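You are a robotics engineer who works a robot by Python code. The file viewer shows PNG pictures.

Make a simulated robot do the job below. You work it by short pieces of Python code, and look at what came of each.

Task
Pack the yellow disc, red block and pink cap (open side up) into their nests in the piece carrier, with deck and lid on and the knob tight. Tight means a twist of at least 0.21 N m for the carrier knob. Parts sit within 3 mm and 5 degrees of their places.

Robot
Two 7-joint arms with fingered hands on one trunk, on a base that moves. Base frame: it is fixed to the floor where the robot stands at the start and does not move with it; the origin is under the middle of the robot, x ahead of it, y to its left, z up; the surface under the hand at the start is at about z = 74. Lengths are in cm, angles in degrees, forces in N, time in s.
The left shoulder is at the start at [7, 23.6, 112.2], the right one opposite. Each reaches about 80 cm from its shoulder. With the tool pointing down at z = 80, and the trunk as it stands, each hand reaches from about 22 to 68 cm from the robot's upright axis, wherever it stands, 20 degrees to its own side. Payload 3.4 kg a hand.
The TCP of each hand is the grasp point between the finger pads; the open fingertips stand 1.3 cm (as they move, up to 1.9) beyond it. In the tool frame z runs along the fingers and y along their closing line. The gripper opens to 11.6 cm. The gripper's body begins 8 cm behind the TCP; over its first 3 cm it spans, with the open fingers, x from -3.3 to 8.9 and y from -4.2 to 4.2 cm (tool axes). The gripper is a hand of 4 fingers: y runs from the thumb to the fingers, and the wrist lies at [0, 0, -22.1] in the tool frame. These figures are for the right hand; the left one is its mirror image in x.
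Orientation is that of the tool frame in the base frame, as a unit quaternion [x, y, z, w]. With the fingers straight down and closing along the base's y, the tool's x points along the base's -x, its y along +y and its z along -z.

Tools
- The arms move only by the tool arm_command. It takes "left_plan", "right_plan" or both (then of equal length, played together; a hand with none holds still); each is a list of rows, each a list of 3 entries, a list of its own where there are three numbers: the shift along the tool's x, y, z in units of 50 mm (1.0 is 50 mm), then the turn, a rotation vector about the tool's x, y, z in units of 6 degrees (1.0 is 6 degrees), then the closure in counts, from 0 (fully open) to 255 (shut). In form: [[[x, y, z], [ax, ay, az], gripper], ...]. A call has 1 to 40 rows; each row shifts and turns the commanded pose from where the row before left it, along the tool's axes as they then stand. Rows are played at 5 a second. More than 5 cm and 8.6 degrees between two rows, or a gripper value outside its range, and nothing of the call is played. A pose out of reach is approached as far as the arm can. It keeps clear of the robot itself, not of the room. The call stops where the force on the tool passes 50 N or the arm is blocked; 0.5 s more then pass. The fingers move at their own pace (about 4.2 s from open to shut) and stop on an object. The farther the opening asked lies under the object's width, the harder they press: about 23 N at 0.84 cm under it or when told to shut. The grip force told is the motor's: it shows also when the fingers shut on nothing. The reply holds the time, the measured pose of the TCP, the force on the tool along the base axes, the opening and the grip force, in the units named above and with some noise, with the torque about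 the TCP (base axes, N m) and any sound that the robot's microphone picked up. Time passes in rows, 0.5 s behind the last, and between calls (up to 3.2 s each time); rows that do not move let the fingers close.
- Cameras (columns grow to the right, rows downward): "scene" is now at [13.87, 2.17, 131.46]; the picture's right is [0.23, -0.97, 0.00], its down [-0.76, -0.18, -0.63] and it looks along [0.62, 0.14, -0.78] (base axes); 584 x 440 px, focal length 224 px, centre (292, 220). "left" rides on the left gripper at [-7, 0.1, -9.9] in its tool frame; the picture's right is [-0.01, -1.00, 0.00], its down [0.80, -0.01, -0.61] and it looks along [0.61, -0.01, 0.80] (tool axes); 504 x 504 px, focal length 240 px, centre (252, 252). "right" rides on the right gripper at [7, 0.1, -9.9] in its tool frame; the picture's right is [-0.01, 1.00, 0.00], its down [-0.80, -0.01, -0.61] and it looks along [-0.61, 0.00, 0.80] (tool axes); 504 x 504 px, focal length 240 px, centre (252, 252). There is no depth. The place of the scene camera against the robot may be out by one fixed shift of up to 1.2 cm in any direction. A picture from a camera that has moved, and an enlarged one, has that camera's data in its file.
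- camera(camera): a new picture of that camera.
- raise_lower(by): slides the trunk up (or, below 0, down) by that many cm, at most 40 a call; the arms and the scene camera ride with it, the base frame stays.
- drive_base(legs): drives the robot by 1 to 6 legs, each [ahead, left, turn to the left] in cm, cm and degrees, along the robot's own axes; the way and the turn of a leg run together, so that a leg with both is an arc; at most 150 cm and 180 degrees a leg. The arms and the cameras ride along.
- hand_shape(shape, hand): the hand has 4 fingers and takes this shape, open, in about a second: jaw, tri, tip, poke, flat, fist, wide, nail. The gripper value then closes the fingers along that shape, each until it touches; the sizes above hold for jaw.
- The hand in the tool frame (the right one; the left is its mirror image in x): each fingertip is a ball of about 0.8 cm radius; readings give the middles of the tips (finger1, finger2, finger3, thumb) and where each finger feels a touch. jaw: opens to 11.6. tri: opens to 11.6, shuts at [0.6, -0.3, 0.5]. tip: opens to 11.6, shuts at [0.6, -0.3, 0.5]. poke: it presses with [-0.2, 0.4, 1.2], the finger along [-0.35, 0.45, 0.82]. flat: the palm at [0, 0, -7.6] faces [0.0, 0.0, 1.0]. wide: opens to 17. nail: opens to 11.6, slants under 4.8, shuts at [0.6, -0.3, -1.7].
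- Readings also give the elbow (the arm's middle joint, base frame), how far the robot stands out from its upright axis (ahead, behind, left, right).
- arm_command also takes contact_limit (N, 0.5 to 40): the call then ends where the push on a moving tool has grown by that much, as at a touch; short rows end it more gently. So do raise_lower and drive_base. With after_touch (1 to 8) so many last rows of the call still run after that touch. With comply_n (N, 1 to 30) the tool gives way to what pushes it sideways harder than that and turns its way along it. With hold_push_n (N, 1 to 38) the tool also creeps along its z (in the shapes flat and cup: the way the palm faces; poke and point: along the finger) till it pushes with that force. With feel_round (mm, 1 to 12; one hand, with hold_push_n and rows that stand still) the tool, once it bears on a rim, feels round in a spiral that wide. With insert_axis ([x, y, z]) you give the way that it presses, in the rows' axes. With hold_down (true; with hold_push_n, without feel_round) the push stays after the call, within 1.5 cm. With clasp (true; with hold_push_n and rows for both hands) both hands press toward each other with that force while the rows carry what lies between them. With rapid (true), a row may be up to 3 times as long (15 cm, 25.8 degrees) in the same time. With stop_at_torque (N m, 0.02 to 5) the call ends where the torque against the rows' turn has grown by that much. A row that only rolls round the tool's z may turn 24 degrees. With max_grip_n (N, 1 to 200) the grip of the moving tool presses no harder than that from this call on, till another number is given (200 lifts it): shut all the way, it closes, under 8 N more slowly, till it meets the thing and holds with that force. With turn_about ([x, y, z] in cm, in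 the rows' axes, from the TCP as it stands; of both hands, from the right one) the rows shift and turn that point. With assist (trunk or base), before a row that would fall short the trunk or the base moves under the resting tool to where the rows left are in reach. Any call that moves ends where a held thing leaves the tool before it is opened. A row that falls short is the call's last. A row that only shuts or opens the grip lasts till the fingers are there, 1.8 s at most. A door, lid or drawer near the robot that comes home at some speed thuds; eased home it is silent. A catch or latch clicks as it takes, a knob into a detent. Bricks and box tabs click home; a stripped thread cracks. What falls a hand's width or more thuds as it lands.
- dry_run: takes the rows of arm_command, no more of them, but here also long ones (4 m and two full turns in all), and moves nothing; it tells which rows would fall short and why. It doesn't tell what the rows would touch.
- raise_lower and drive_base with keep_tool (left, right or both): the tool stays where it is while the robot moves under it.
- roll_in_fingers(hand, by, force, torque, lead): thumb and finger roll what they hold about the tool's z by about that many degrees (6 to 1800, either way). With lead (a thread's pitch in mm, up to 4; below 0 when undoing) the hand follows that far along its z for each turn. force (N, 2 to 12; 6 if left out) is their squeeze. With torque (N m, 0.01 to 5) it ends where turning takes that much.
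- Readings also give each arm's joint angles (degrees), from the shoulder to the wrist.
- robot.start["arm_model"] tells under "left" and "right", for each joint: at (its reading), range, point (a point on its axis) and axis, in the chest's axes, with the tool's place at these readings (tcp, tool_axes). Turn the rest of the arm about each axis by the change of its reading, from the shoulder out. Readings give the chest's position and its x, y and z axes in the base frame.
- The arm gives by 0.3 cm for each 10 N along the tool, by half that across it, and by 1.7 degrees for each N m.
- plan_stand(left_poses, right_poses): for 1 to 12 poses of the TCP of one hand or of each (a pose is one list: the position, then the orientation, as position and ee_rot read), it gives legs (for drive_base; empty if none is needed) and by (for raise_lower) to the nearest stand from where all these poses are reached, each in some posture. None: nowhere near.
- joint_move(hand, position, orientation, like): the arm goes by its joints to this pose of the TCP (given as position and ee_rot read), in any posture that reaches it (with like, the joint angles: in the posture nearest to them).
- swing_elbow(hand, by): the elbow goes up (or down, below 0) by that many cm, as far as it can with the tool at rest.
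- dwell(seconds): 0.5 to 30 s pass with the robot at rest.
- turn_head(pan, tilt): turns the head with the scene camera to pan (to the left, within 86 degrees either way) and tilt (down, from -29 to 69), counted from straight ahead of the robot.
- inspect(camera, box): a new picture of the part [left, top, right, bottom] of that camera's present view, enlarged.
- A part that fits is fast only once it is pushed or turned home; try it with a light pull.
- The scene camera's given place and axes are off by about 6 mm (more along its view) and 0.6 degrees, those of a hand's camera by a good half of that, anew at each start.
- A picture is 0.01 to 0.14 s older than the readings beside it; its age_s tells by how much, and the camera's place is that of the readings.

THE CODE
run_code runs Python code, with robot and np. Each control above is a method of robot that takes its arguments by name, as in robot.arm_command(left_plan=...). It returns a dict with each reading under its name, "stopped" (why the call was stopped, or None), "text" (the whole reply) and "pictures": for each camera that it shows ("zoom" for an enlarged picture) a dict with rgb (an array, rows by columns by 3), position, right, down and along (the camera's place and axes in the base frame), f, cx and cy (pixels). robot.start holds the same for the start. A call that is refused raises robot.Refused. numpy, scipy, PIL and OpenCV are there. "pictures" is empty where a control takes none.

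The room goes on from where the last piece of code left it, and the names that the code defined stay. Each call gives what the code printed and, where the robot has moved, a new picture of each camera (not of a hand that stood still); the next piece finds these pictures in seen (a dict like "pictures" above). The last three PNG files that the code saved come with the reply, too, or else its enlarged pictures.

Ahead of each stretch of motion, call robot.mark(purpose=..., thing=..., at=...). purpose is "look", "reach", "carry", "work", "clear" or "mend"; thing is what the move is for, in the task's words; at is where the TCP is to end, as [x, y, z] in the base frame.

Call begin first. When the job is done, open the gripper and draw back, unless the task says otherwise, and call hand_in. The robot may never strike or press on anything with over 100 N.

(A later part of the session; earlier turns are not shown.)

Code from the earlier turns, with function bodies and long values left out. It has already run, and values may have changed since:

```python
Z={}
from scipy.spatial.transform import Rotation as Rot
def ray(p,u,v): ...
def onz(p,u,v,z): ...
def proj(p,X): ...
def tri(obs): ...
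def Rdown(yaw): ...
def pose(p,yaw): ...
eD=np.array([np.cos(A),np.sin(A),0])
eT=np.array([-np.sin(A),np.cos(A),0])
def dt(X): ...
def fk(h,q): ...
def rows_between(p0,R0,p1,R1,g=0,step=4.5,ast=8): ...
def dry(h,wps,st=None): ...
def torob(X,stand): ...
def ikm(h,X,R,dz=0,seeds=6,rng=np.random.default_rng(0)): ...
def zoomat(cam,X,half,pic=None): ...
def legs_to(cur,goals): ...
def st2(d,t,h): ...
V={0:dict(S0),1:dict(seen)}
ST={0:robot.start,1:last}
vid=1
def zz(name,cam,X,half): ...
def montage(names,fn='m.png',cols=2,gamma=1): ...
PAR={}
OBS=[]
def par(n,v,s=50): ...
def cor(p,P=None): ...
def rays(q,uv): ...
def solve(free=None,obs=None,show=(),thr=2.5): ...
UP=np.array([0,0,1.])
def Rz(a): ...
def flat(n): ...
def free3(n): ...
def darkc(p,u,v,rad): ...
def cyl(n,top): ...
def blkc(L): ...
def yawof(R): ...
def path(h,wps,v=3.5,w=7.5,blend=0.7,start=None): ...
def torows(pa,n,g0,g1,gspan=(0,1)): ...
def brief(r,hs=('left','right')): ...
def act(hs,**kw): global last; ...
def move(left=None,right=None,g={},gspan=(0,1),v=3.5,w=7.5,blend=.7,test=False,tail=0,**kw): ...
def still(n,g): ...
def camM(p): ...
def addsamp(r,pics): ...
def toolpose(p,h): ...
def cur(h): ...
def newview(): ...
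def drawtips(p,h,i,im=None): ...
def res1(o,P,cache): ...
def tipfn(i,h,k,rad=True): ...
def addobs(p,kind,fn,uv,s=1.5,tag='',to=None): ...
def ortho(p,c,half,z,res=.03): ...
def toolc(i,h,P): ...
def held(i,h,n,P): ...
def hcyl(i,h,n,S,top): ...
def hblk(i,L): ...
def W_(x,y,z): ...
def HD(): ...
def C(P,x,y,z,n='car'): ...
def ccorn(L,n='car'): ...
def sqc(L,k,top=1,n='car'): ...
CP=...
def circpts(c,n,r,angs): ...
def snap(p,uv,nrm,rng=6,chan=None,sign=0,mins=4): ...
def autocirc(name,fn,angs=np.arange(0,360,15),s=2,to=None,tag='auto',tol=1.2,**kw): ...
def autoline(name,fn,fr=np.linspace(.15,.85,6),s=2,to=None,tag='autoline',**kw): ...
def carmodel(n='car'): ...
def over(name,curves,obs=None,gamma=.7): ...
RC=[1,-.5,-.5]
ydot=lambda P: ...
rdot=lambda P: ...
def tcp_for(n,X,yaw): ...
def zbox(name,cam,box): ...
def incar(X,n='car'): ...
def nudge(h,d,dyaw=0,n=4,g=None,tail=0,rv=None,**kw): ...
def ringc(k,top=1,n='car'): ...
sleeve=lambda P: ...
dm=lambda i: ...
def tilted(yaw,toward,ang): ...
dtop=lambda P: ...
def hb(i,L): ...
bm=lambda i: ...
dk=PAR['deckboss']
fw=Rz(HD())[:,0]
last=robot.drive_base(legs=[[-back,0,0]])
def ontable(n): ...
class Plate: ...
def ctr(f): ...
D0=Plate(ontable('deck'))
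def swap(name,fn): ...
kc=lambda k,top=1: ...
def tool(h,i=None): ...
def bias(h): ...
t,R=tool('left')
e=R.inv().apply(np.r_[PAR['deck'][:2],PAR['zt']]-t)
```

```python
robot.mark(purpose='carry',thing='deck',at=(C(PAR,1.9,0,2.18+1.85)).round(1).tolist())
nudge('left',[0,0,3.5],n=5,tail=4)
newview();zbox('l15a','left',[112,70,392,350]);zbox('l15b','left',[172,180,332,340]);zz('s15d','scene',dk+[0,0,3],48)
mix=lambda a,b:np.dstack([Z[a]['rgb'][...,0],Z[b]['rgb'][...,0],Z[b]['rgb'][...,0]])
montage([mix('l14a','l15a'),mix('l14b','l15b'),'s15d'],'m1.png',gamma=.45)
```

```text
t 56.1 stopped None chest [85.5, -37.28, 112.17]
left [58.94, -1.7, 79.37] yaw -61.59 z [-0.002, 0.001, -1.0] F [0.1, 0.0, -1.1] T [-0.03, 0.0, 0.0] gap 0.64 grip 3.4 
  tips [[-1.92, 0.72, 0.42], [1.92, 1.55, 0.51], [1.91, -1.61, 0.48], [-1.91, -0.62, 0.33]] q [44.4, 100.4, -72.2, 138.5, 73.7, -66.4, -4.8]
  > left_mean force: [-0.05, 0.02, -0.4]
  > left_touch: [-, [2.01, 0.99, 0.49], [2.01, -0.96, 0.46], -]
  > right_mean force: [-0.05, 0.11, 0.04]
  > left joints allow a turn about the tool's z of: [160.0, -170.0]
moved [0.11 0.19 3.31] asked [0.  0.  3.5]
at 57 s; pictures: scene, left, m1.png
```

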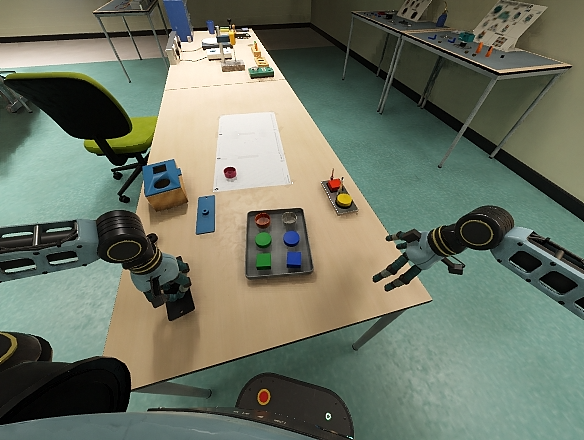

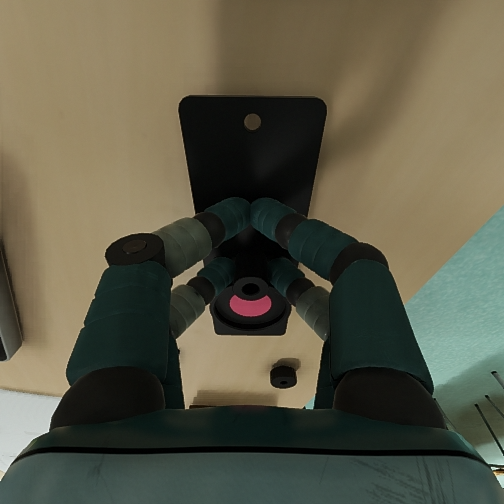

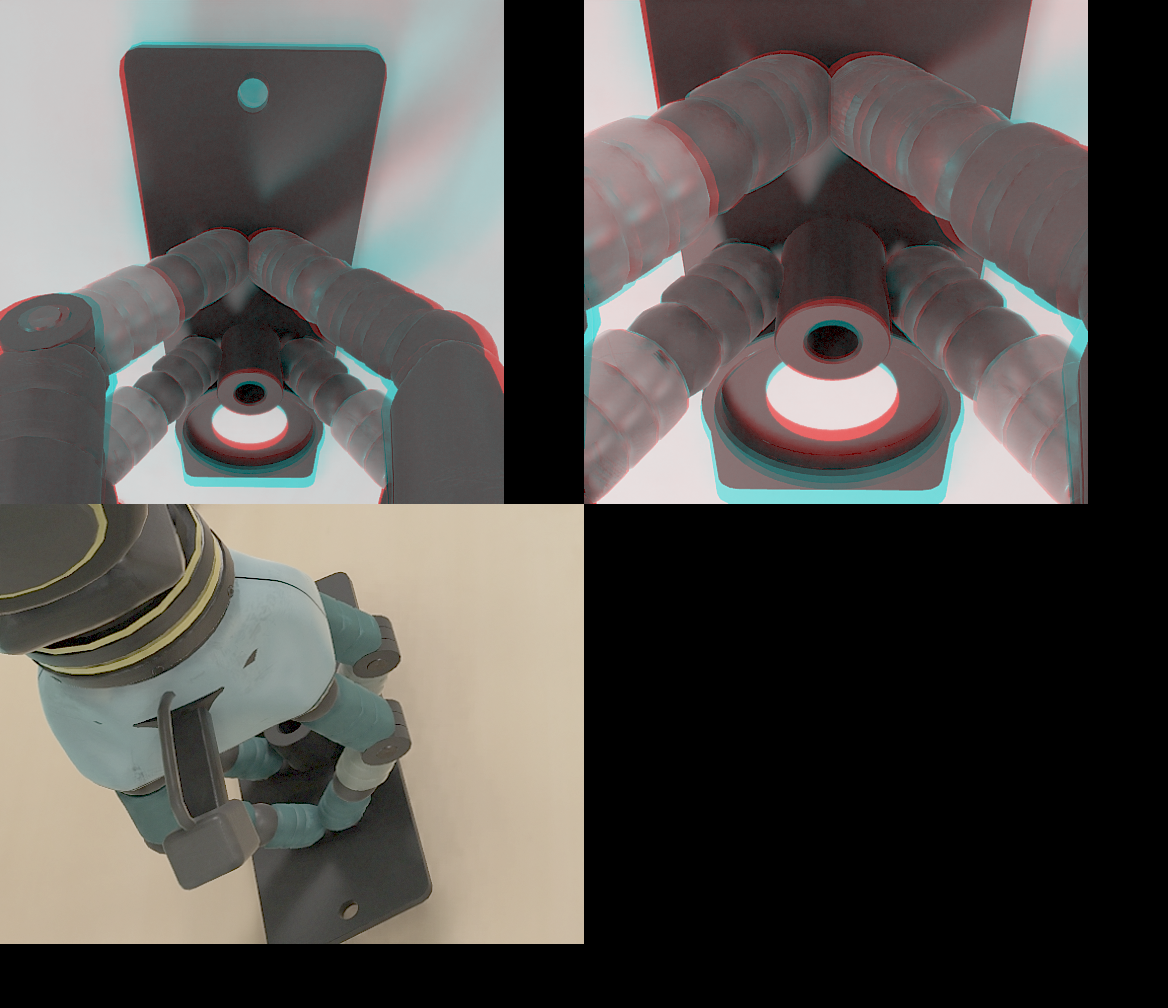

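```python
def fitheld(i,n,init,k='dk',names=None,rngs=(14,6),local=True):
    par(n,init,[.3,.3,.3,4,5,4]);Dh=Plate(lambda P:held(i,'left',n,P),k);a_,b_=names
    for rg in rngs:
        L=[]
        autoline(a_,Dh.edge([(.999,.8,0),(.999,-.8,0)]),rng=rg,to=L,s=1);autoline(a_,Dh.edge([(.95,1,1),(.55,1,1)]),rng=rg,to=L,s=1);autoline(a_,Dh.edge([(.95,-1,1),(.55,-1,1)]),rng=rg,to=L,s=1)
        autoline(a_,Dh.edge([(-1,.8,1),(-1,-.8,1)]),rng=rg,to=L,s=1)
        if k=='dk': autocirc(a_,Dh.dot(),angs=np.arange(-100,101,15)+yawof(cur('left')[1])+180,chan=RC,sign=-1,rng=rg,to=L,s=1)
        if rg<8:
            autocirc(a_,Dh.hole(.5),rng=5,to=L,s=3,mins=1);autocirc(b_,Dh.boss(),rng=5,to=L,s=3,mins=1)
        solve(free=[n],obs=L,show=[n] if rg==rngs[-1] else [],thr=4)
    return Dh,L
Dh,L15=fitheld(15,'hd15',[1.9,0,1.85,0,-3,0],names=('l15a','l15b'))
im1=over('l15a',Dh.model(),L15,gamma=.45)
L=legs_to(last['robot x, y, heading'],[(91.6,-13.0,75.7)]);print(L)
last=robot.drive_base(legs=L);brief(last);print(last['robot x, y, heading'])
newview();zbox('l16a','left',[112,70,392,350]);zbox('l16b','left',[172,180,332,340])
montage([im1,mix('l15a','l16a'),mix('l15b','l16b')],'m1.png',gamma=.6)
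```

```text
rms 0.17 bad []
rms 0.46 bad []
hd15 [ 1.95 -0.03  1.86 -0.25 -3.05 -0.12] +- [0.01 0.01 0.01 0.37 0.1  0.09]
[[25.1, -0.2, -0.5]]
t 59.4 stopped stopped in leg 1: the held thing left the tool; the commanded pose is now the measured one chest [87.28, -30.34, 112.13]
left [61.0, 5.39, 79.36] yaw -61.75 z [0.0, 0.0, -1.0] F [-0.6, 0.4, -2.0] T [-0.03, -0.03, 0.01] gap 0.91 grip 15.0 
  tips [[-1.87, 0.62, 0.18], [1.92, 1.53, 0.4], [1.95, -1.57, 0.39], [-1.87, -0.49, 0.13]] q [44.4, 100.4, -72.2, 138.5, 73.7, -66.4, -4.8]
right [114.37, 11.28, 81.44] yaw 150.79 z [-0.372, 0.206, -0.905] F [0.2, -0.6, -0.4] T [-0.03, -0.01, 0.01] gap 11.58 grip 0.0 
  tips [[2.01, 6.6, 0.47], [-1.9, 6.65, 0.48], [-1.92, -6.56, 0.54], [1.93, -6.66, 0.37]] q [56.4, 57.8, -68.8, 107.1, 84.1, -65.6, -121.8]
  > left_touch: [-, [2.0, 0.97, 0.39], [1.99, -0.95, 0.39], -]
  > stopped in leg 1: the held thing left the tool; the commanded pose is now the measured one
[86.79, -30.49, 75.9]
at 60 s; pictures: scene, right, left, m1.png
```

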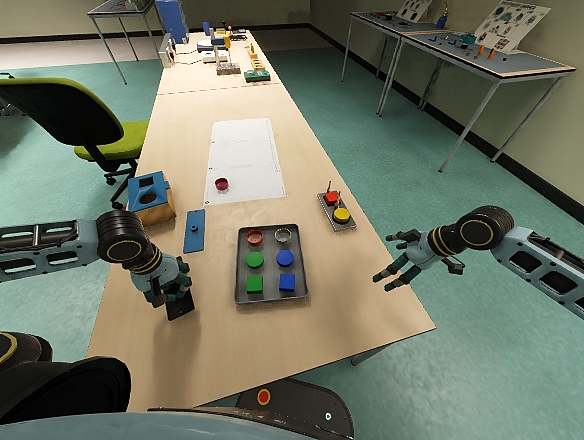

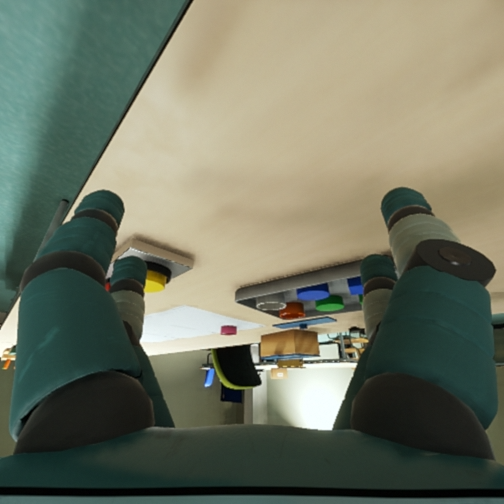

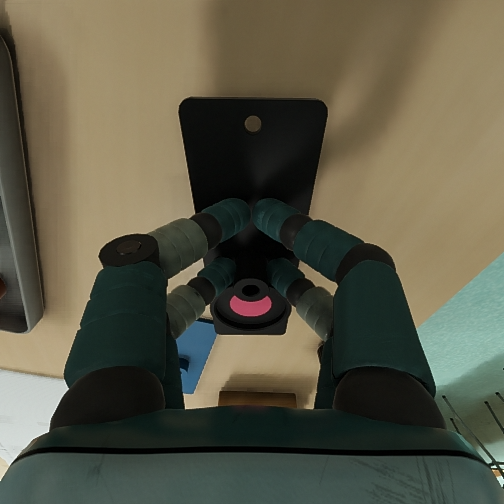

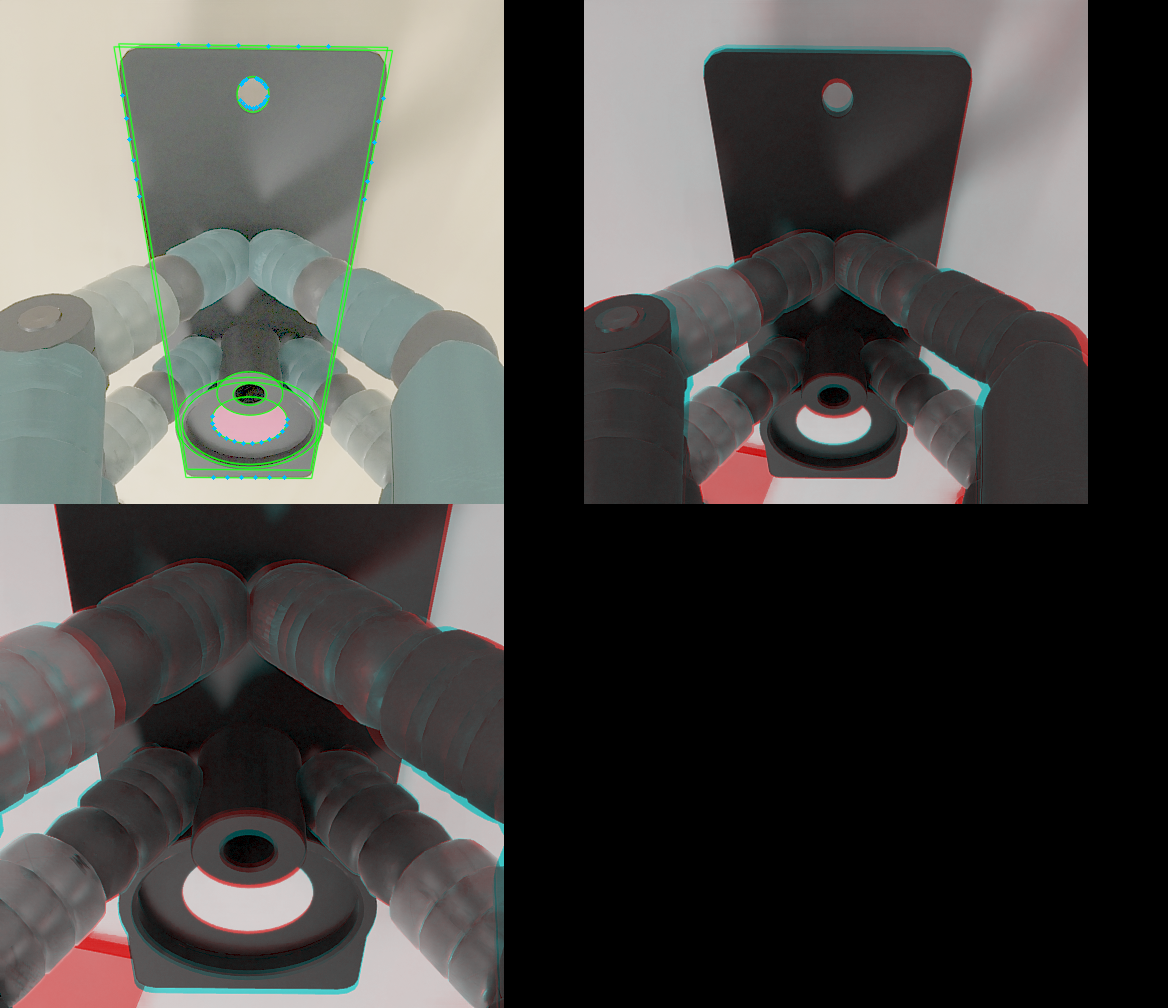

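```python
L=legs_to(last['robot x, y, heading'],[(91.5,-13.0,75.7)]);print(L)
last=robot.drive_base(legs=L);brief(last);print(last['robot x, y, heading'])
newview();zbox('l17a','left',[112,70,392,350]);zbox('l17b','left',[172,180,332,340]);zz('s17k','scene',C(PAR,0,0,2),52);zz('r17k','right',C(PAR,0,0,3),90)
Dh,L17=fitheld(17,'hd17',PAR['hd15'],names=('l17a','l17b'))
montage([mix('l16a','l17a'),over('s17k',carmodel(),gamma=1),over('r17k',carmodel(),gamma=1),'r17k'],'m1.png',gamma=.6)
```

```text
[[18.1, -0.3, -0.2]]
t 62.3 stopped None chest [92.01, -13.17, 112.25]
left [65.72, 22.52, 79.42] yaw -61.85 z [0.0, 0.0, -1.0] F [-0.3, 0.4, -0.6] T [-0.03, -0.03, 0.01] gap 0.2 grip 11.0 
  tips [[-1.89, 0.61, 0.39], [1.92, 1.53, 0.4], [1.95, -1.57, 0.39], [-1.92, -0.37, 0.33]] q [44.4, 100.4, -72.2, 138.5, 73.7, -66.4, -4.8]
right [119.37, 28.27, 81.49] yaw 150.7 z [-0.371, 0.21, -0.905] F [1.1, 0.2, -0.2] T [0.0, 0.0, -0.04] gap 11.58 grip 0.1 
  tips [[2.01, 6.6, 0.47], [-1.9, 6.65, 0.48], [-1.92, -6.56, 0.54], [1.93, -6.66, 0.37]] q [56.4, 57.8, -68.8, 107.1, 84.1, -65.6, -121.8]
  > left_touch: [-, [1.99, 0.9, 0.36], [2.04, -0.98, 0.44], -]
[92.23, -13.45, 75.9]
rms 0.43 bad []
rms 0.52 bad []
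hd17 [ 2.15 -0.04  1.81  0.26 -1.08 -0.01] +- [0.01 0.01 0.01 0.36 0.11 0.09]
at 62 s; pictures: scene, right, left, m1.png
```

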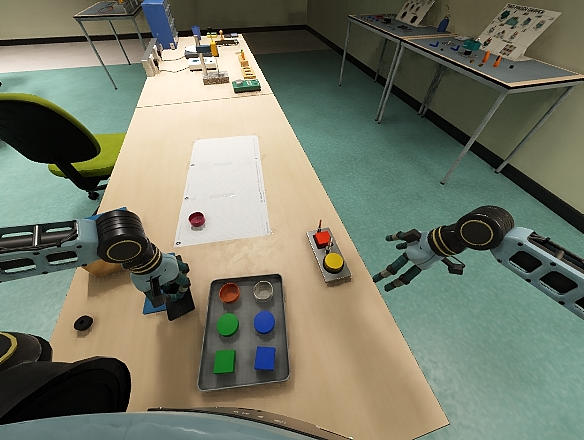

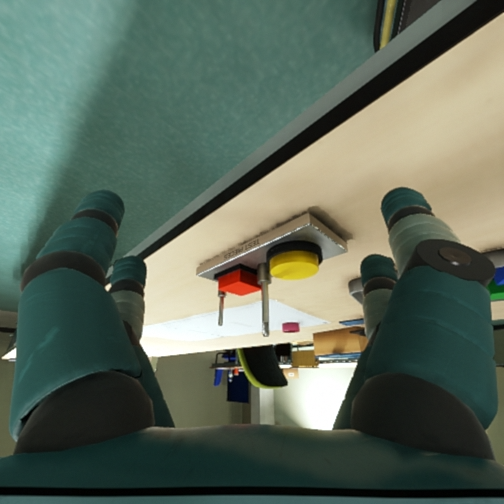

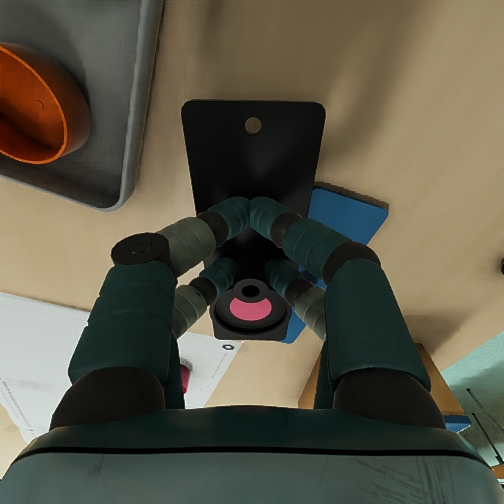

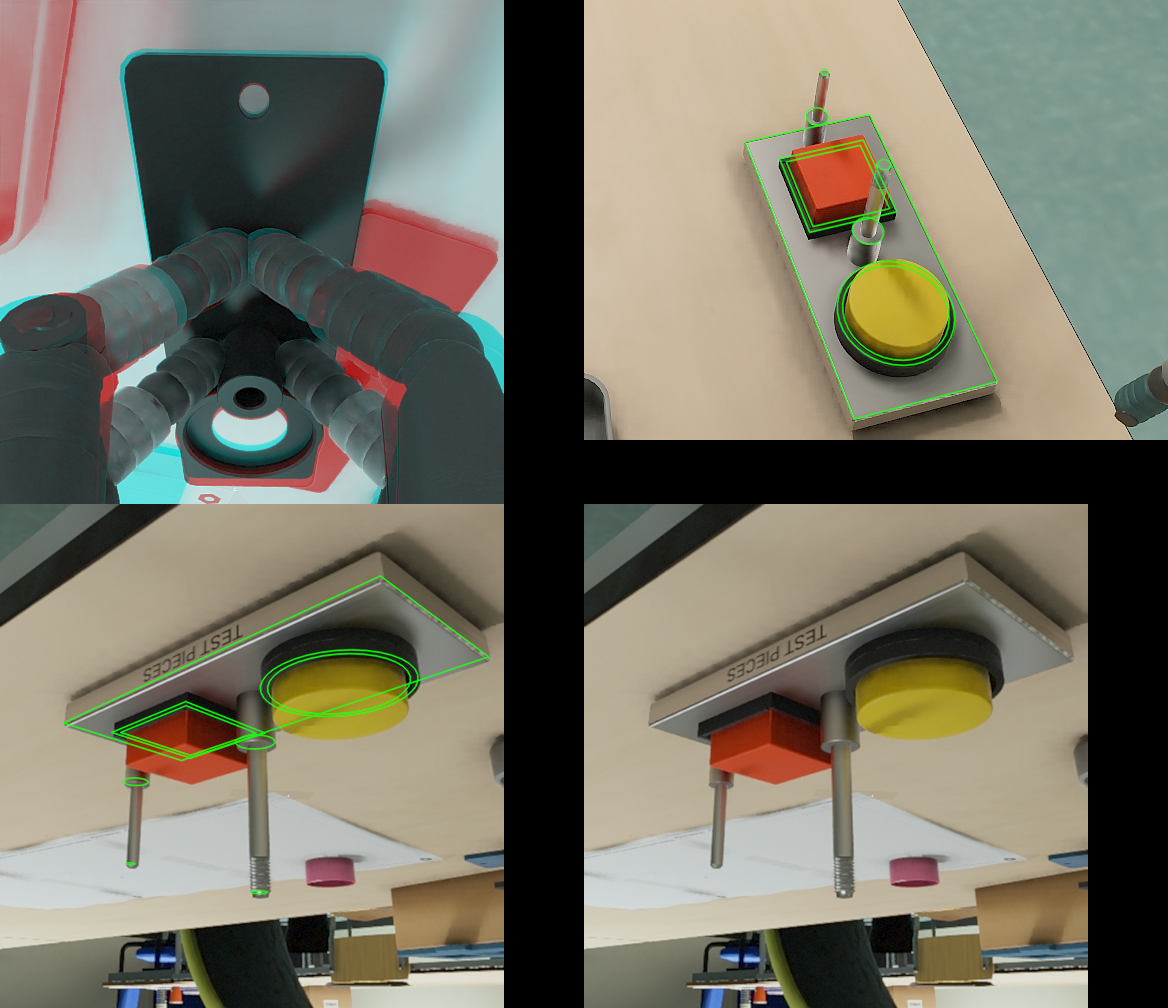

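```python
_,_=fitheld(16,'hd16',PAR['hd15'],names=('l16a','l16b'));_,_=fitheld(14,'hd14',[1.94,0,1.85,0,0,0],names=('l14a','l14b'))
for i in [14,15,16,17]:
    x=PAR['hd%d'%i];print(i,ST[i]['time'],(x[:3]+Rot.from_rotvec(np.radians(x[3:])).apply([0,0,-1.42])).round(3).tolist(),ST[i]['left_grasp_force'])
print(last['text'])
montage([Z[n]['rgb'] for n in ['l14b','l15b','l16b','l17b']],'m1.png',gamma=.4)
```

```text
rms 0.23 bad []
rms 0.52 bad []
hd16 [ 2.07 -0.03  1.88 -0.31 -3.43  0.01] +- [0.01 0.01 0.01 0.42 0.1  0.09]
rms 0.18 bad []
rms 0.26 bad []
hd14 [ 1.94 -0.05  1.8   0.1  -0.05 -0.09] +- [0.01 0.01 0.01 0.35 0.11 0.09]
14 52.7 [1.944, -0.048, 0.375] 2.9
15 56.1 [2.028, -0.034, 0.44] 3.4
16 59.4 [2.152, -0.033, 0.464] 15.0
17 62.3 [2.181, -0.035, 0.389] 11.0
time: 62.3
left_position: [65.72, 22.52, 79.42]
left_ee_rot: [0.514, 0.858, 0.0, 0.0]
left_wrist_force: [-0.3, 0.4, -0.6]
left_ft_torque: [-0.03, -0.03, 0.01]
left_finger_gap: 0.2
left_grasp_force: 11.0
left_shape: jaw
left_fingertips: [[-1.89, 0.61, 0.39], [1.92, 1.53, 0.4], [1.95, -1.57, 0.39], [-1.92, -0.37, 0.33]]
left_touch: [-, [1.99, 0.9, 0.36], [2.04, -0.98, 0.44], -]
left_joint angles: [44.4, 100.4, -72.2, 138.5, 73.7, -66.4, -4.8]
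left_elbow: [43.95, 5.09, 114.29]
right_position: [119.37, 28.27, 81.49]
right_ee_rot: [0.944, -0.247, -0.211, -0.056]
right_wrist_force: [1.1, 0.2, -0.2]
right_ft_torque: [0.0, 0.0, -0.04]
right_finger_gap: 11.58
right_grasp_force: 0.1
right_shape: jaw
right_fingertips: [[2.01, 6.6, 0.47], [-1.9, 6.65, 0.48], [-1.92, -6.56, 0.54], [1.93, -6.66, 0.37]]
right_joint angles: [56.4, 57.8, -68.8, 107.1, 84.1, -65.6, -121.8]
right_elbow: [141.29, -3.8, 103.73]
trunk travel left (down, up): [-62.9, 31.1]
robot x, y, heading: [92.23, -13.45, 75.9]
stands out: [55.2, 26.3, 57.7, 52.5]
chest position: [92.01, -13.17, 112.25]
chest axes: [[0.2475, 0.9689, -0.0014], [-0.9689, 0.2475, -0.0004], [-0.0001, 0.0014, 1.0]]
head pan, tilt: [13.0, 50.7]
at 62 s; pictures: m1.png
```

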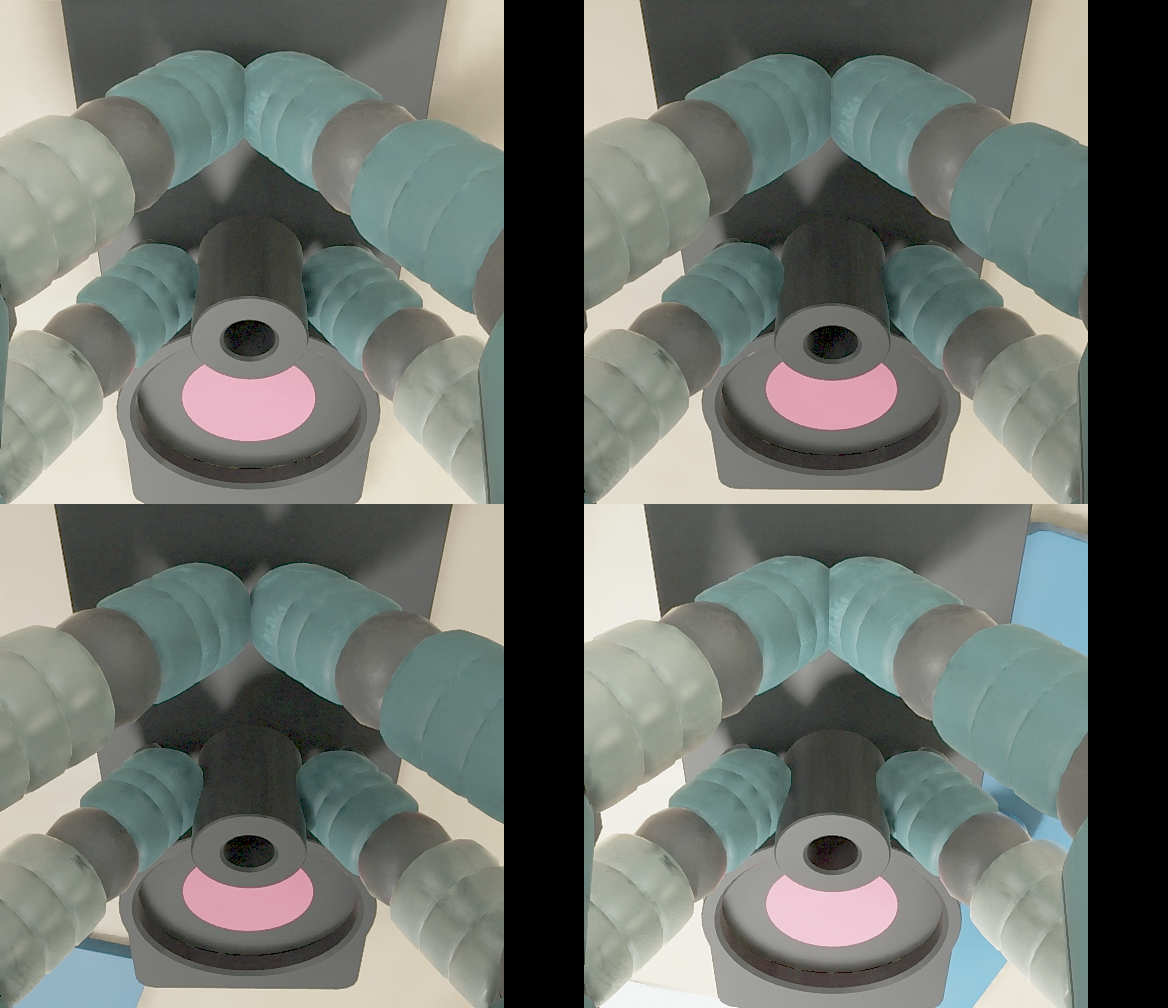

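```python
cy_=PAR['car'][2];ax=Rz(cy_)[:,0];ay=Rz(cy_)[:,1]
T,R=tcp_for('hd17',CP['top'](PAR)+[0,0,.6],cy_);pl,Rl=cur('left')
m1=pl+(T-pl)*.45+fw*4;m1[2]=85.5;m2=T-(T-pl)*.04;m2[2]=T[2]+1.2
wl=[(m1,Rdown(25)),(m2,R),(T,R)];print(T)
assert move(left=wl+[(T-[0,0,6.5],R)],test=True,w=8)
move(left=wl,w=8,blend=.5)
def platepics():
    newview();i=vid
    zbox('l%da'%i,'left',[112,70,392,350]);zbox('l%db'%i,'left',[172,180,332,340]);zbox('l%dc'%i,'left',[205,80,301,176]);zz('s%dk'%i,'scene',C(PAR,0,0,4),56);zz('r%dk'%i,'right',C(PAR,0,0,4),105)
    return i
i=platepics()
Dh,Lh=fitheld(i,'hd%d'%i,PAR['hd17'],names=('l%da'%i,'l%db'%i))
zz('r18p','right',CP['top'](PAR),42)
montage([over(n%i,[],Lh,gamma=.55) for n in ['l%da','l%dc','s%dk','r%dk','r%dp']]+[over('r18k',carmodel()+Dh.model())],'m1.png')
```

```text
[104.43  36.99  85.83]
rows 26 DRY: ['every row is in reach']
t 64.0 stopped stopped in row 7 (left hand): the held thing left the tool; the commanded pose is now the measured one chest [92.22, -13.1, 112.17]
left [74.42, 27.65, 82.21] yaw -20.87 z [-0.004, 0.001, -1.0] F [0.1, 0.2, -0.9] T [0.0, -0.02, -0.04] gap 0.17 grip 14.4 
  tips [[-1.89, 0.61, 0.39], [1.9, 1.43, 0.41], [1.86, -1.48, 0.42], [-1.92, -0.37, 0.33]] q [50.2, 76.1, -64.3, 130.8, 74.4, -86.0, 46.7]
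  > left_touch: [-, [2.02, 0.93, 0.44], [2.01, -0.86, 0.36], -]
  > left joints allow a turn about the tool's z of: [220.0, -120.0]
  > stopped in row 7 (left hand): the held thing left the tool; the commanded pose is now the measured one
rms 1.25 bad [('l18a:autoline', [-0.0, -0.0, -1.0, 6.0, 2.0])]
rms 0.58 bad []
hd18 [ 2.26 -0.05  1.79  0.67 -0.81 -0.13] +- [0.01 0.01 0.01 0.4  0.12 0.09]
at 64 s; pictures: scene, left, m1.png
```

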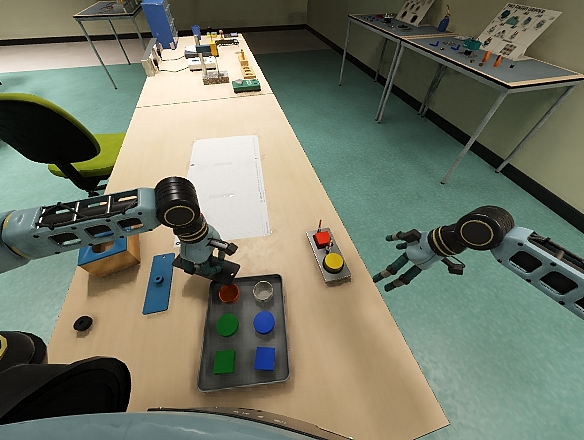

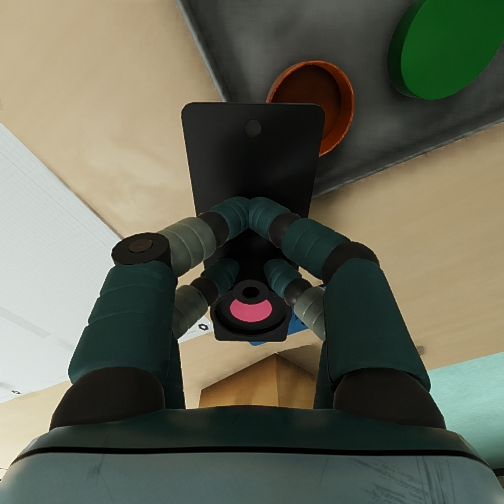

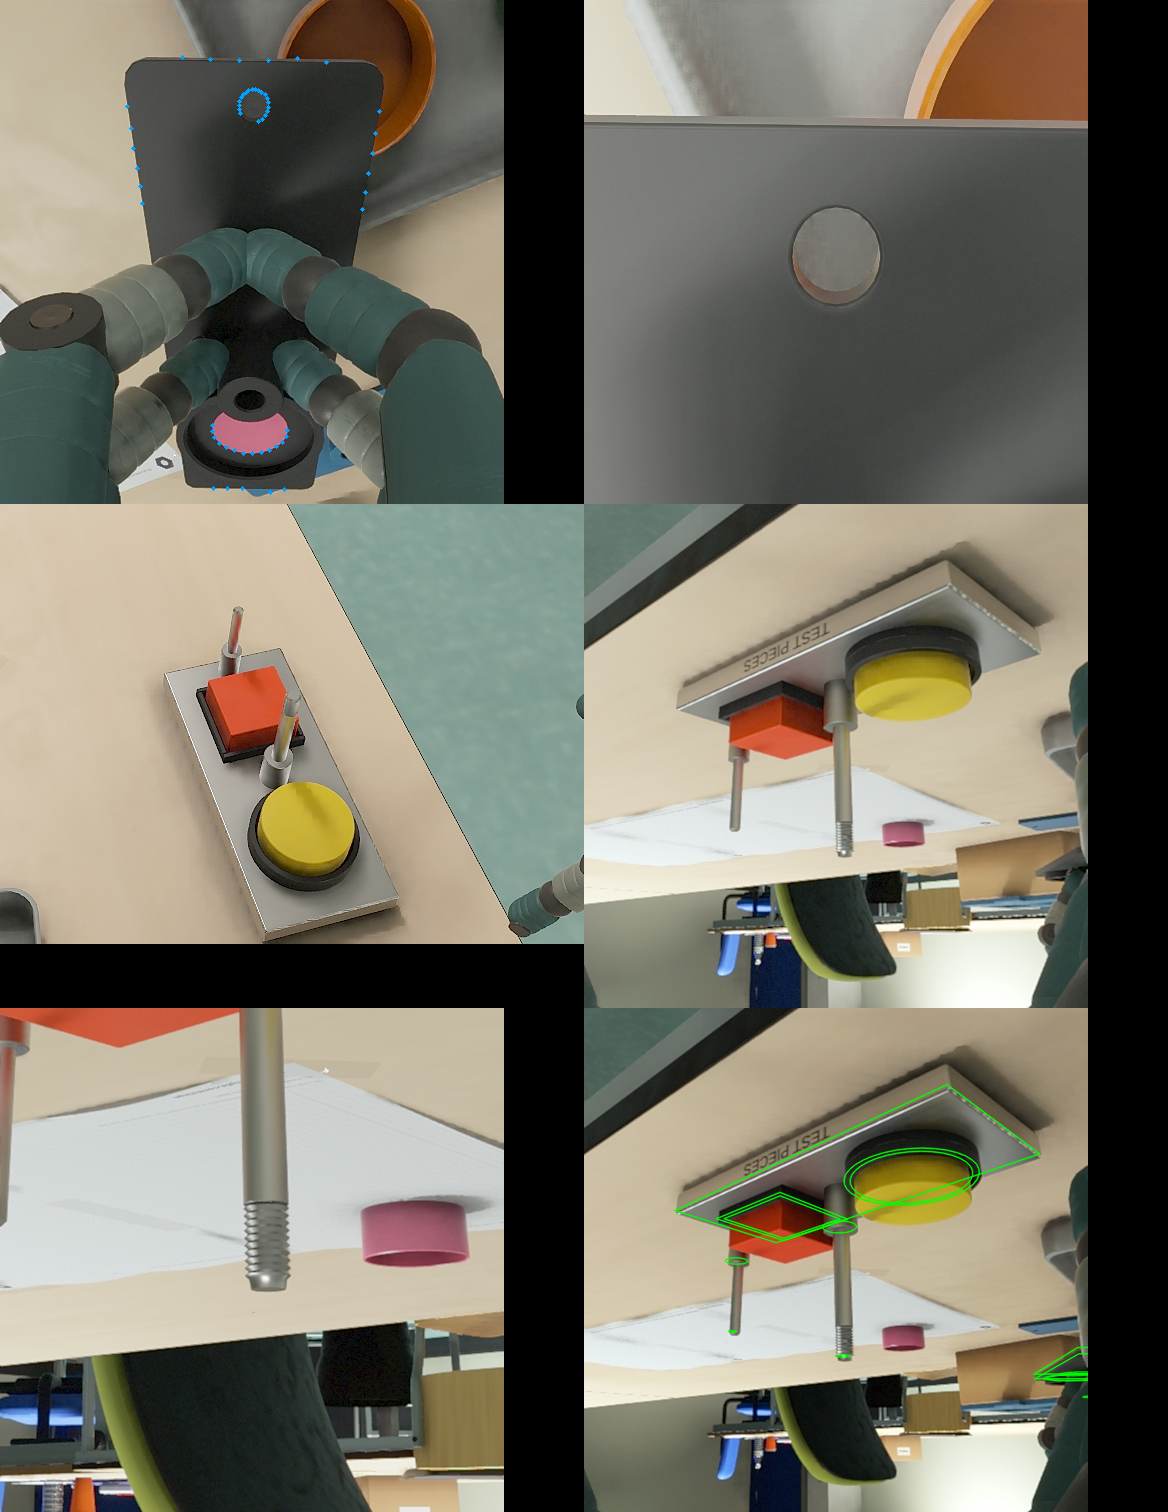

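```python
s=cor(V[18]['scene']);print('tray',[dt(onz(s,u,v,75.8)) for u,v in [(211,279),(281,274)]])
o,Ro=held(18,'left','hd18',PAR);print(dt(o))
tt_=max(dt(onz(s,u,v,75.8))[1] for u,v in [(211,279),(281,274)])
spot=eD*81+eT*(tt_+10.5)+UP*(PAR['zt'][0]+.08)
T,R=tcp_for('hd18',spot,5);print(T,dt(spot))
robot.mark(purpose='mend',thing='deck',at=T.round(1).tolist())
move(left=[(T+[0,0,3.5],R),(T,R)],v=2.2,blend=.5,max_grip_n=6)
i=platepics();Dh,Lh=fitheld(i,'hd%d'%i,PAR['hd18'],names=('l%da'%i,'l%db'%i));print(held(i,'left','hd%d'%i,PAR)[0])
montage([over('l%da'%i,Dh.model(),Lh,gamma=.5)],'m1.png',cols=1)
```

```text
tray [array([76.98,  8.52, 75.8 ]), array([95.43,  5.15, 75.8 ])]
[77.13 10.06 80.4 ]
[76.33 38.15 75.96] [81.   19.02 74.21]
t 66.4 stopped None chest [92.23, -13.07, 112.17]
left [76.39, 38.2, 76.02] yaw 4.93 z [-0.01, 0.01, -1.0] F [0.5, 0.4, -0.5] T [0.0, -0.02, 0.02] gap 0.17 grip 3.3 
  tips [[-1.85, 0.71, 0.49], [1.89, 1.51, 0.45], [1.95, -1.53, 0.56], [-1.94, -0.52, 0.48]] q [50.1, 56.9, -64.9, 101.0, 66.9, -84.9, 59.7]
  > left_touch: [-, [2.04, 0.9, 0.37], [2.0, -0.88, 0.54], -]
  > left joints allow a turn about the tool's z of: [230.0, -140.0]
rms 0.2 bad []
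rms 0.53 bad []
hd19 [ 2.14 -0.03  1.84 -0.17 -0.44 -0.08] +- [0.01 0.01 0.01 0.4  0.11 0.09]
[74.34 37.86 74.17]
at 66 s; pictures: scene, left, m1.png
```

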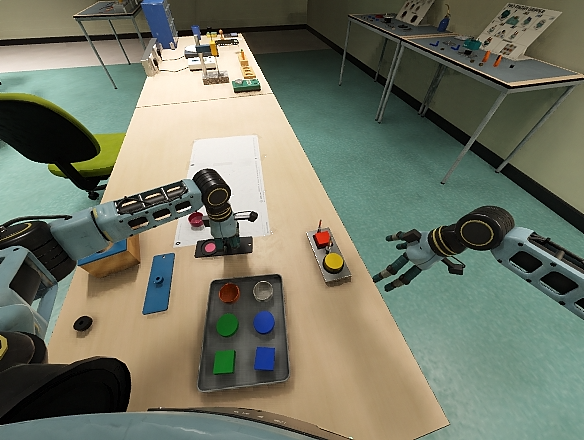

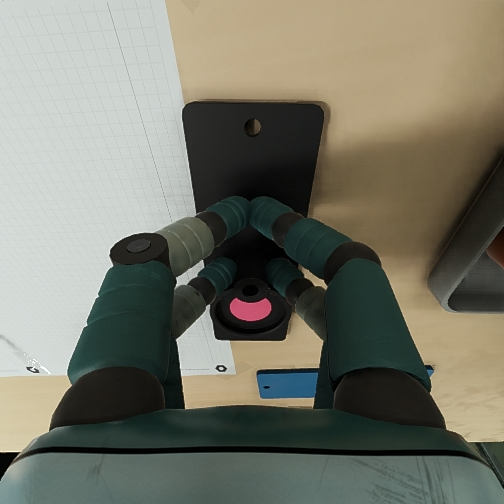

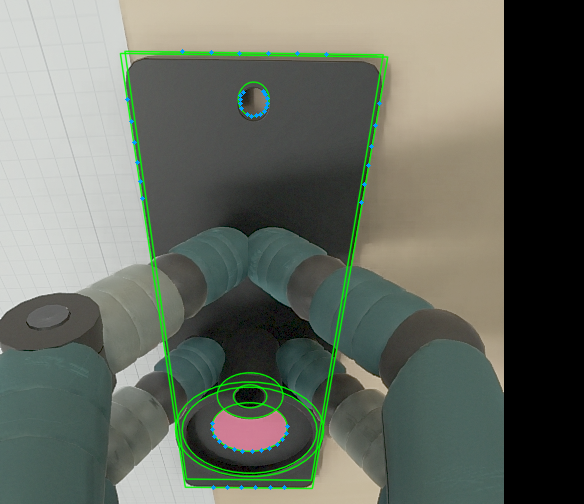

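```python
o,Ro=held(19,'left','hd19',PAR);dyaw=np.degrees(np.arctan2(Ro[1,0],Ro[0,0]));par('deck2',[o[0],o[1],dyaw]);D1=Plate(ontable('deck2'))
TD=np.r_[o[:2],75.85]+Rz(dyaw)@[1.9,0,0];print(TD,dyaw)
robot.mark(purpose='mend',thing='deck',at=TD.round(2).tolist())
g=165
rows=still(1,g)+[[[0,0,-.15],[0,0,0],g],[[0,0,-.25],[0,0,0],g],[[0,0,-.2],[0,0,1],g]]+[[[0,0,0],[0,0,w_],g] for w_ in [2.5,3.9,3.9,3.9,3.9,3.9,3.5,2.4,1.1]]
t=robot.dry_run(left_plan=rows)['text'];print(t);assert 'fall short' not in t
act(['left'],left_plan=rows)
newview();i=vid;zbox('l%da'%i,'left',[102,40,402,340]);zbox('l%db'%i,'left',[192,140,312,260]);zz('s%dd'%i,'scene',o,48)
montage([over(n%i,D1.model(),gamma=.45) for n in ['l%da','l%db','s%dd']]+[over('l%db'%i,[],gamma=.45)],'m1.png');print(i)
```

```text
[76.23 38.03 75.85] 4.979549325560412
every row is in reach
left fingertips at the last pose, as now bent (base frame): [[74.5, 37.3, 78.5], [78.3, 36.8, 78.5], [78.0, 40.0, 78.5], [74.4, 38.5, 78.5]]
t 70.1 stopped None chest [92.23, -13.07, 112.17]
left [76.22, 38.18, 78.92] yaw -174.95 z [-0.014, 0.009, -1.0] F [-0.1, 0.4, 0.1] T [0.0, -0.01, 0.03] gap 4.1 grip 0.1 
  tips [[-1.9, 2.79, 0.46], [1.88, 2.88, 0.41], [1.9, -2.72, 0.48], [-1.91, -2.92, 0.51]] q [61.1, 59.7, -74.2, 103.1, 73.0, -84.5, -118.3]
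  > left joints allow a turn about the tool's z of: [50.0, -290.0]
20
at 70 s; pictures: scene, left, m1.png
```

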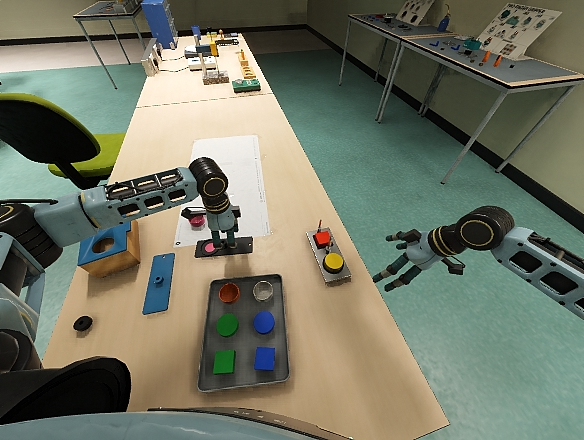

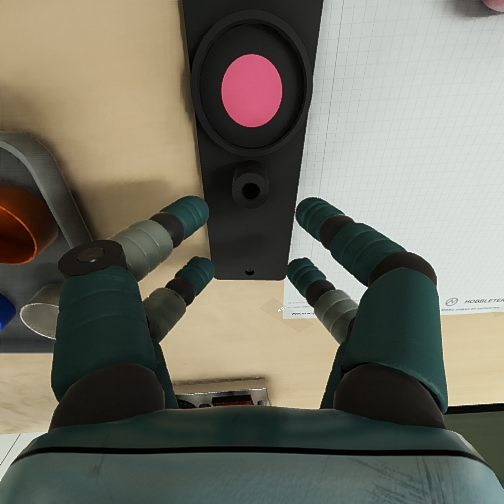

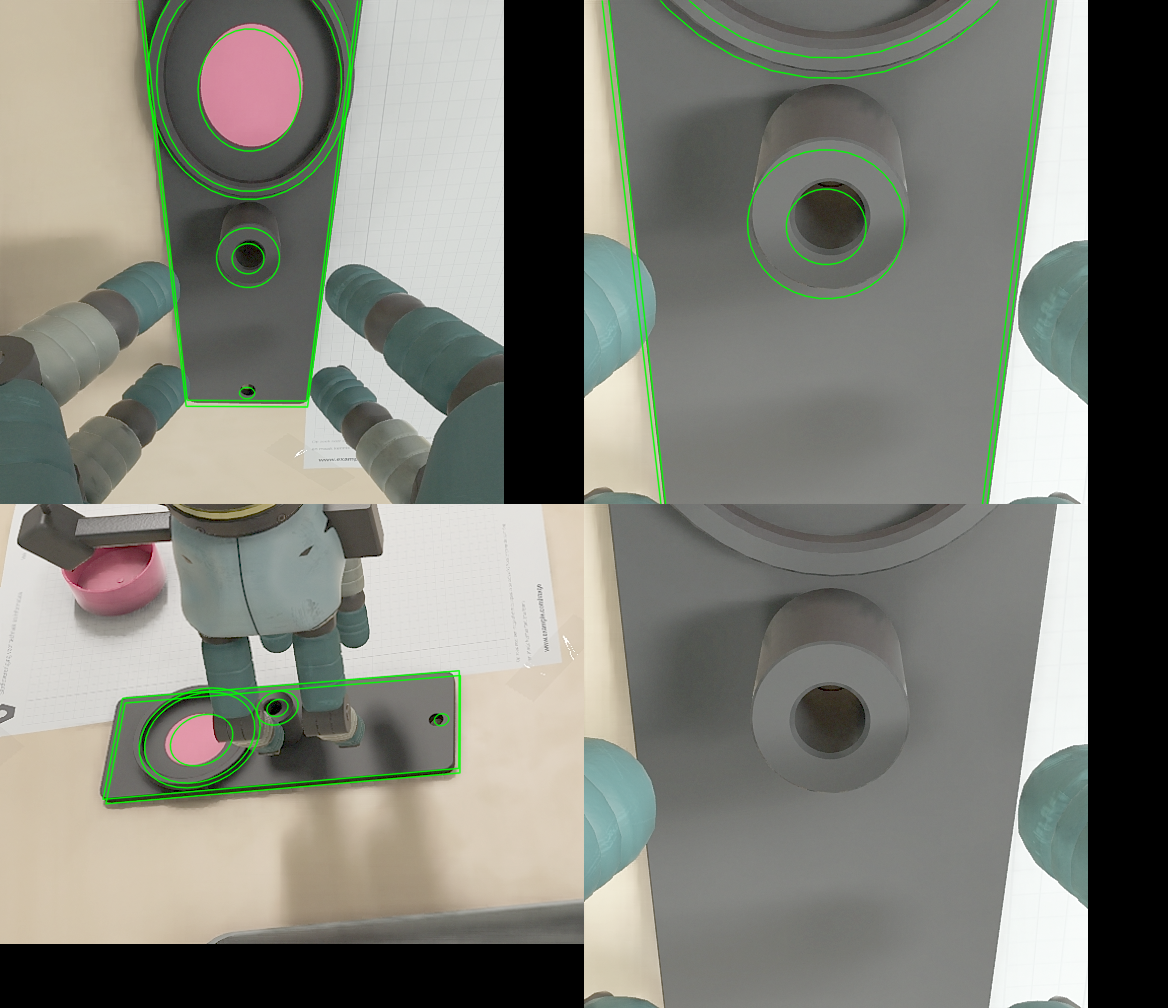

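```python
OBS[:]=[o for o in OBS if not(o[5]=='l12b:' and o[1]=='circ' and o[4]==2)]
zbox('l20r','left',[167,0,337,170]);zbox('l20e','left',[202,215,302,315])
addobs('l20b','circ',D1.boss(),[(167.5,214),(325,215),(246,138),(246,289)]);addobs('l20b','circ',D1.bore(),[(206,216),(287,216),(246,178),(246,255)])
autocirc('l20a',D1.dot(),chan=RC,sign=-1,rng=10)
autocirc('s20d',D1.dot(),angs=np.arange(120,270,15),chan=RC,sign=-1,rng=8);autoline('s20d',D1.edge([(1,1,1),(1,-1,1)]),rng=8);addobs('s20d','pt',ctr(D1.hole()),(435.5,216.5))
solve(show=['deck2'])
autoline('l20e',D1.edge([(1,.8,1),(1,-.8,1)]),rng=10);autoline('l20a',D1.edge([(.9,1,1),(.6,1,1)]));autoline('l20a',D1.edge([(.9,-1,1),(.6,-1,1)]),rng=3);autoline('l20b',D1.edge([(.1,1,1),(-.2,1,1)]),rng=8);autoline('l20b',D1.edge([(.1,-1,1),(-.2,-1,1)]),rng=8)
addobs('l20b','circ',D1.ring(0),[(250,71)]);addobs('l20b','circ',D1.ring(1),[(250,45)]);addobs('l14b','circ',D0.ring(0),[(117,411),(380.5,413),(248,489)],2);addobs('l14b','pt',ctr(D0.bore()),(249.5,338));autocirc('l14b',D0.dot(),angs=np.arange(20,220,15),chan=RC,sign=-1,rng=8)
autocirc('l20r',D1.ring(0),angs=[85,95,105,265,275,285],rng=14,sign=1)
solve(show=['c_left','zt','deck2','dkS','dkB','dkR','dkX'])
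dyaw=PAR['deck2'][2];TD=np.r_[PAR['deck2'][:2],PAR['zt'][0]+1.72]+Rz(dyaw)@[1.9,0,0];b_=bias('left');print(TD,b_,tool('left')[0])
move(left=[(TD+b_,Rdown(dyaw-180))],v=1.2,contact_limit=5)
newview();i=vid;zbox('l%da'%i,'left',[92,0,412,320]);zbox('l%db'%i,'left',[172,160,332,320])
montage([over(n%i,D1.model(),gamma=.45) for n in ['l%da','l%db']]+[over('l20r',D1.model(),gamma=.45),over('l%db'%i,[],gamma=.45)],'m1.png');print(i)
```

```text
rms 0.45 bad []
deck2 [74.18 37.89  4.68] +- [0.06 0.06 0.24]
rms 0.44 bad []
c_left [ 0.1  -0.36 -0.15 -0.17 -0.18 -0.36] +- [0.03 0.05 0.05 0.08 0.06 0.05]
zt [74.12] +- [0.06]
deck2 [74.2  37.9   4.79] +- [0.06 0.06 0.15]
dkS [8.5  2.94 0.42] +- [0.02 0.01 0.05]
dkB [0.99 0.51 2.64] +- [0.01 0.01 0.05]
dkR [2.94 2.61 0.81] +- [0.02 0.03 0.08]
dkX [-4.21  7.62] +- [0.02 0.02]
[76.09 38.06 75.84] [ 0.04  0.02 -0.06] [76.42 38.12 78.87]
t 71.9 stopped None chest [92.23, -13.06, 112.16]
left [75.92, 38.18, 75.92] yaw -175.41 z [0.002, 0.006, -1.0] F [-0.5, 0.5, -0.2] T [0.02, -0.02, -0.01] gap 4.1 grip 0.0 
  tips [[-1.9, 2.79, 0.46], [1.88, 2.88, 0.41], [1.9, -2.72, 0.48], [-1.91, -2.92, 0.51]] q [59.9, 59.5, -77.5, 100.8, 72.2, -79.1, -119.8]
  > left joints allow a turn about the tool's z of: [50.0, -320.0]
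21
at 72 s; pictures: scene, left, m1.png
```

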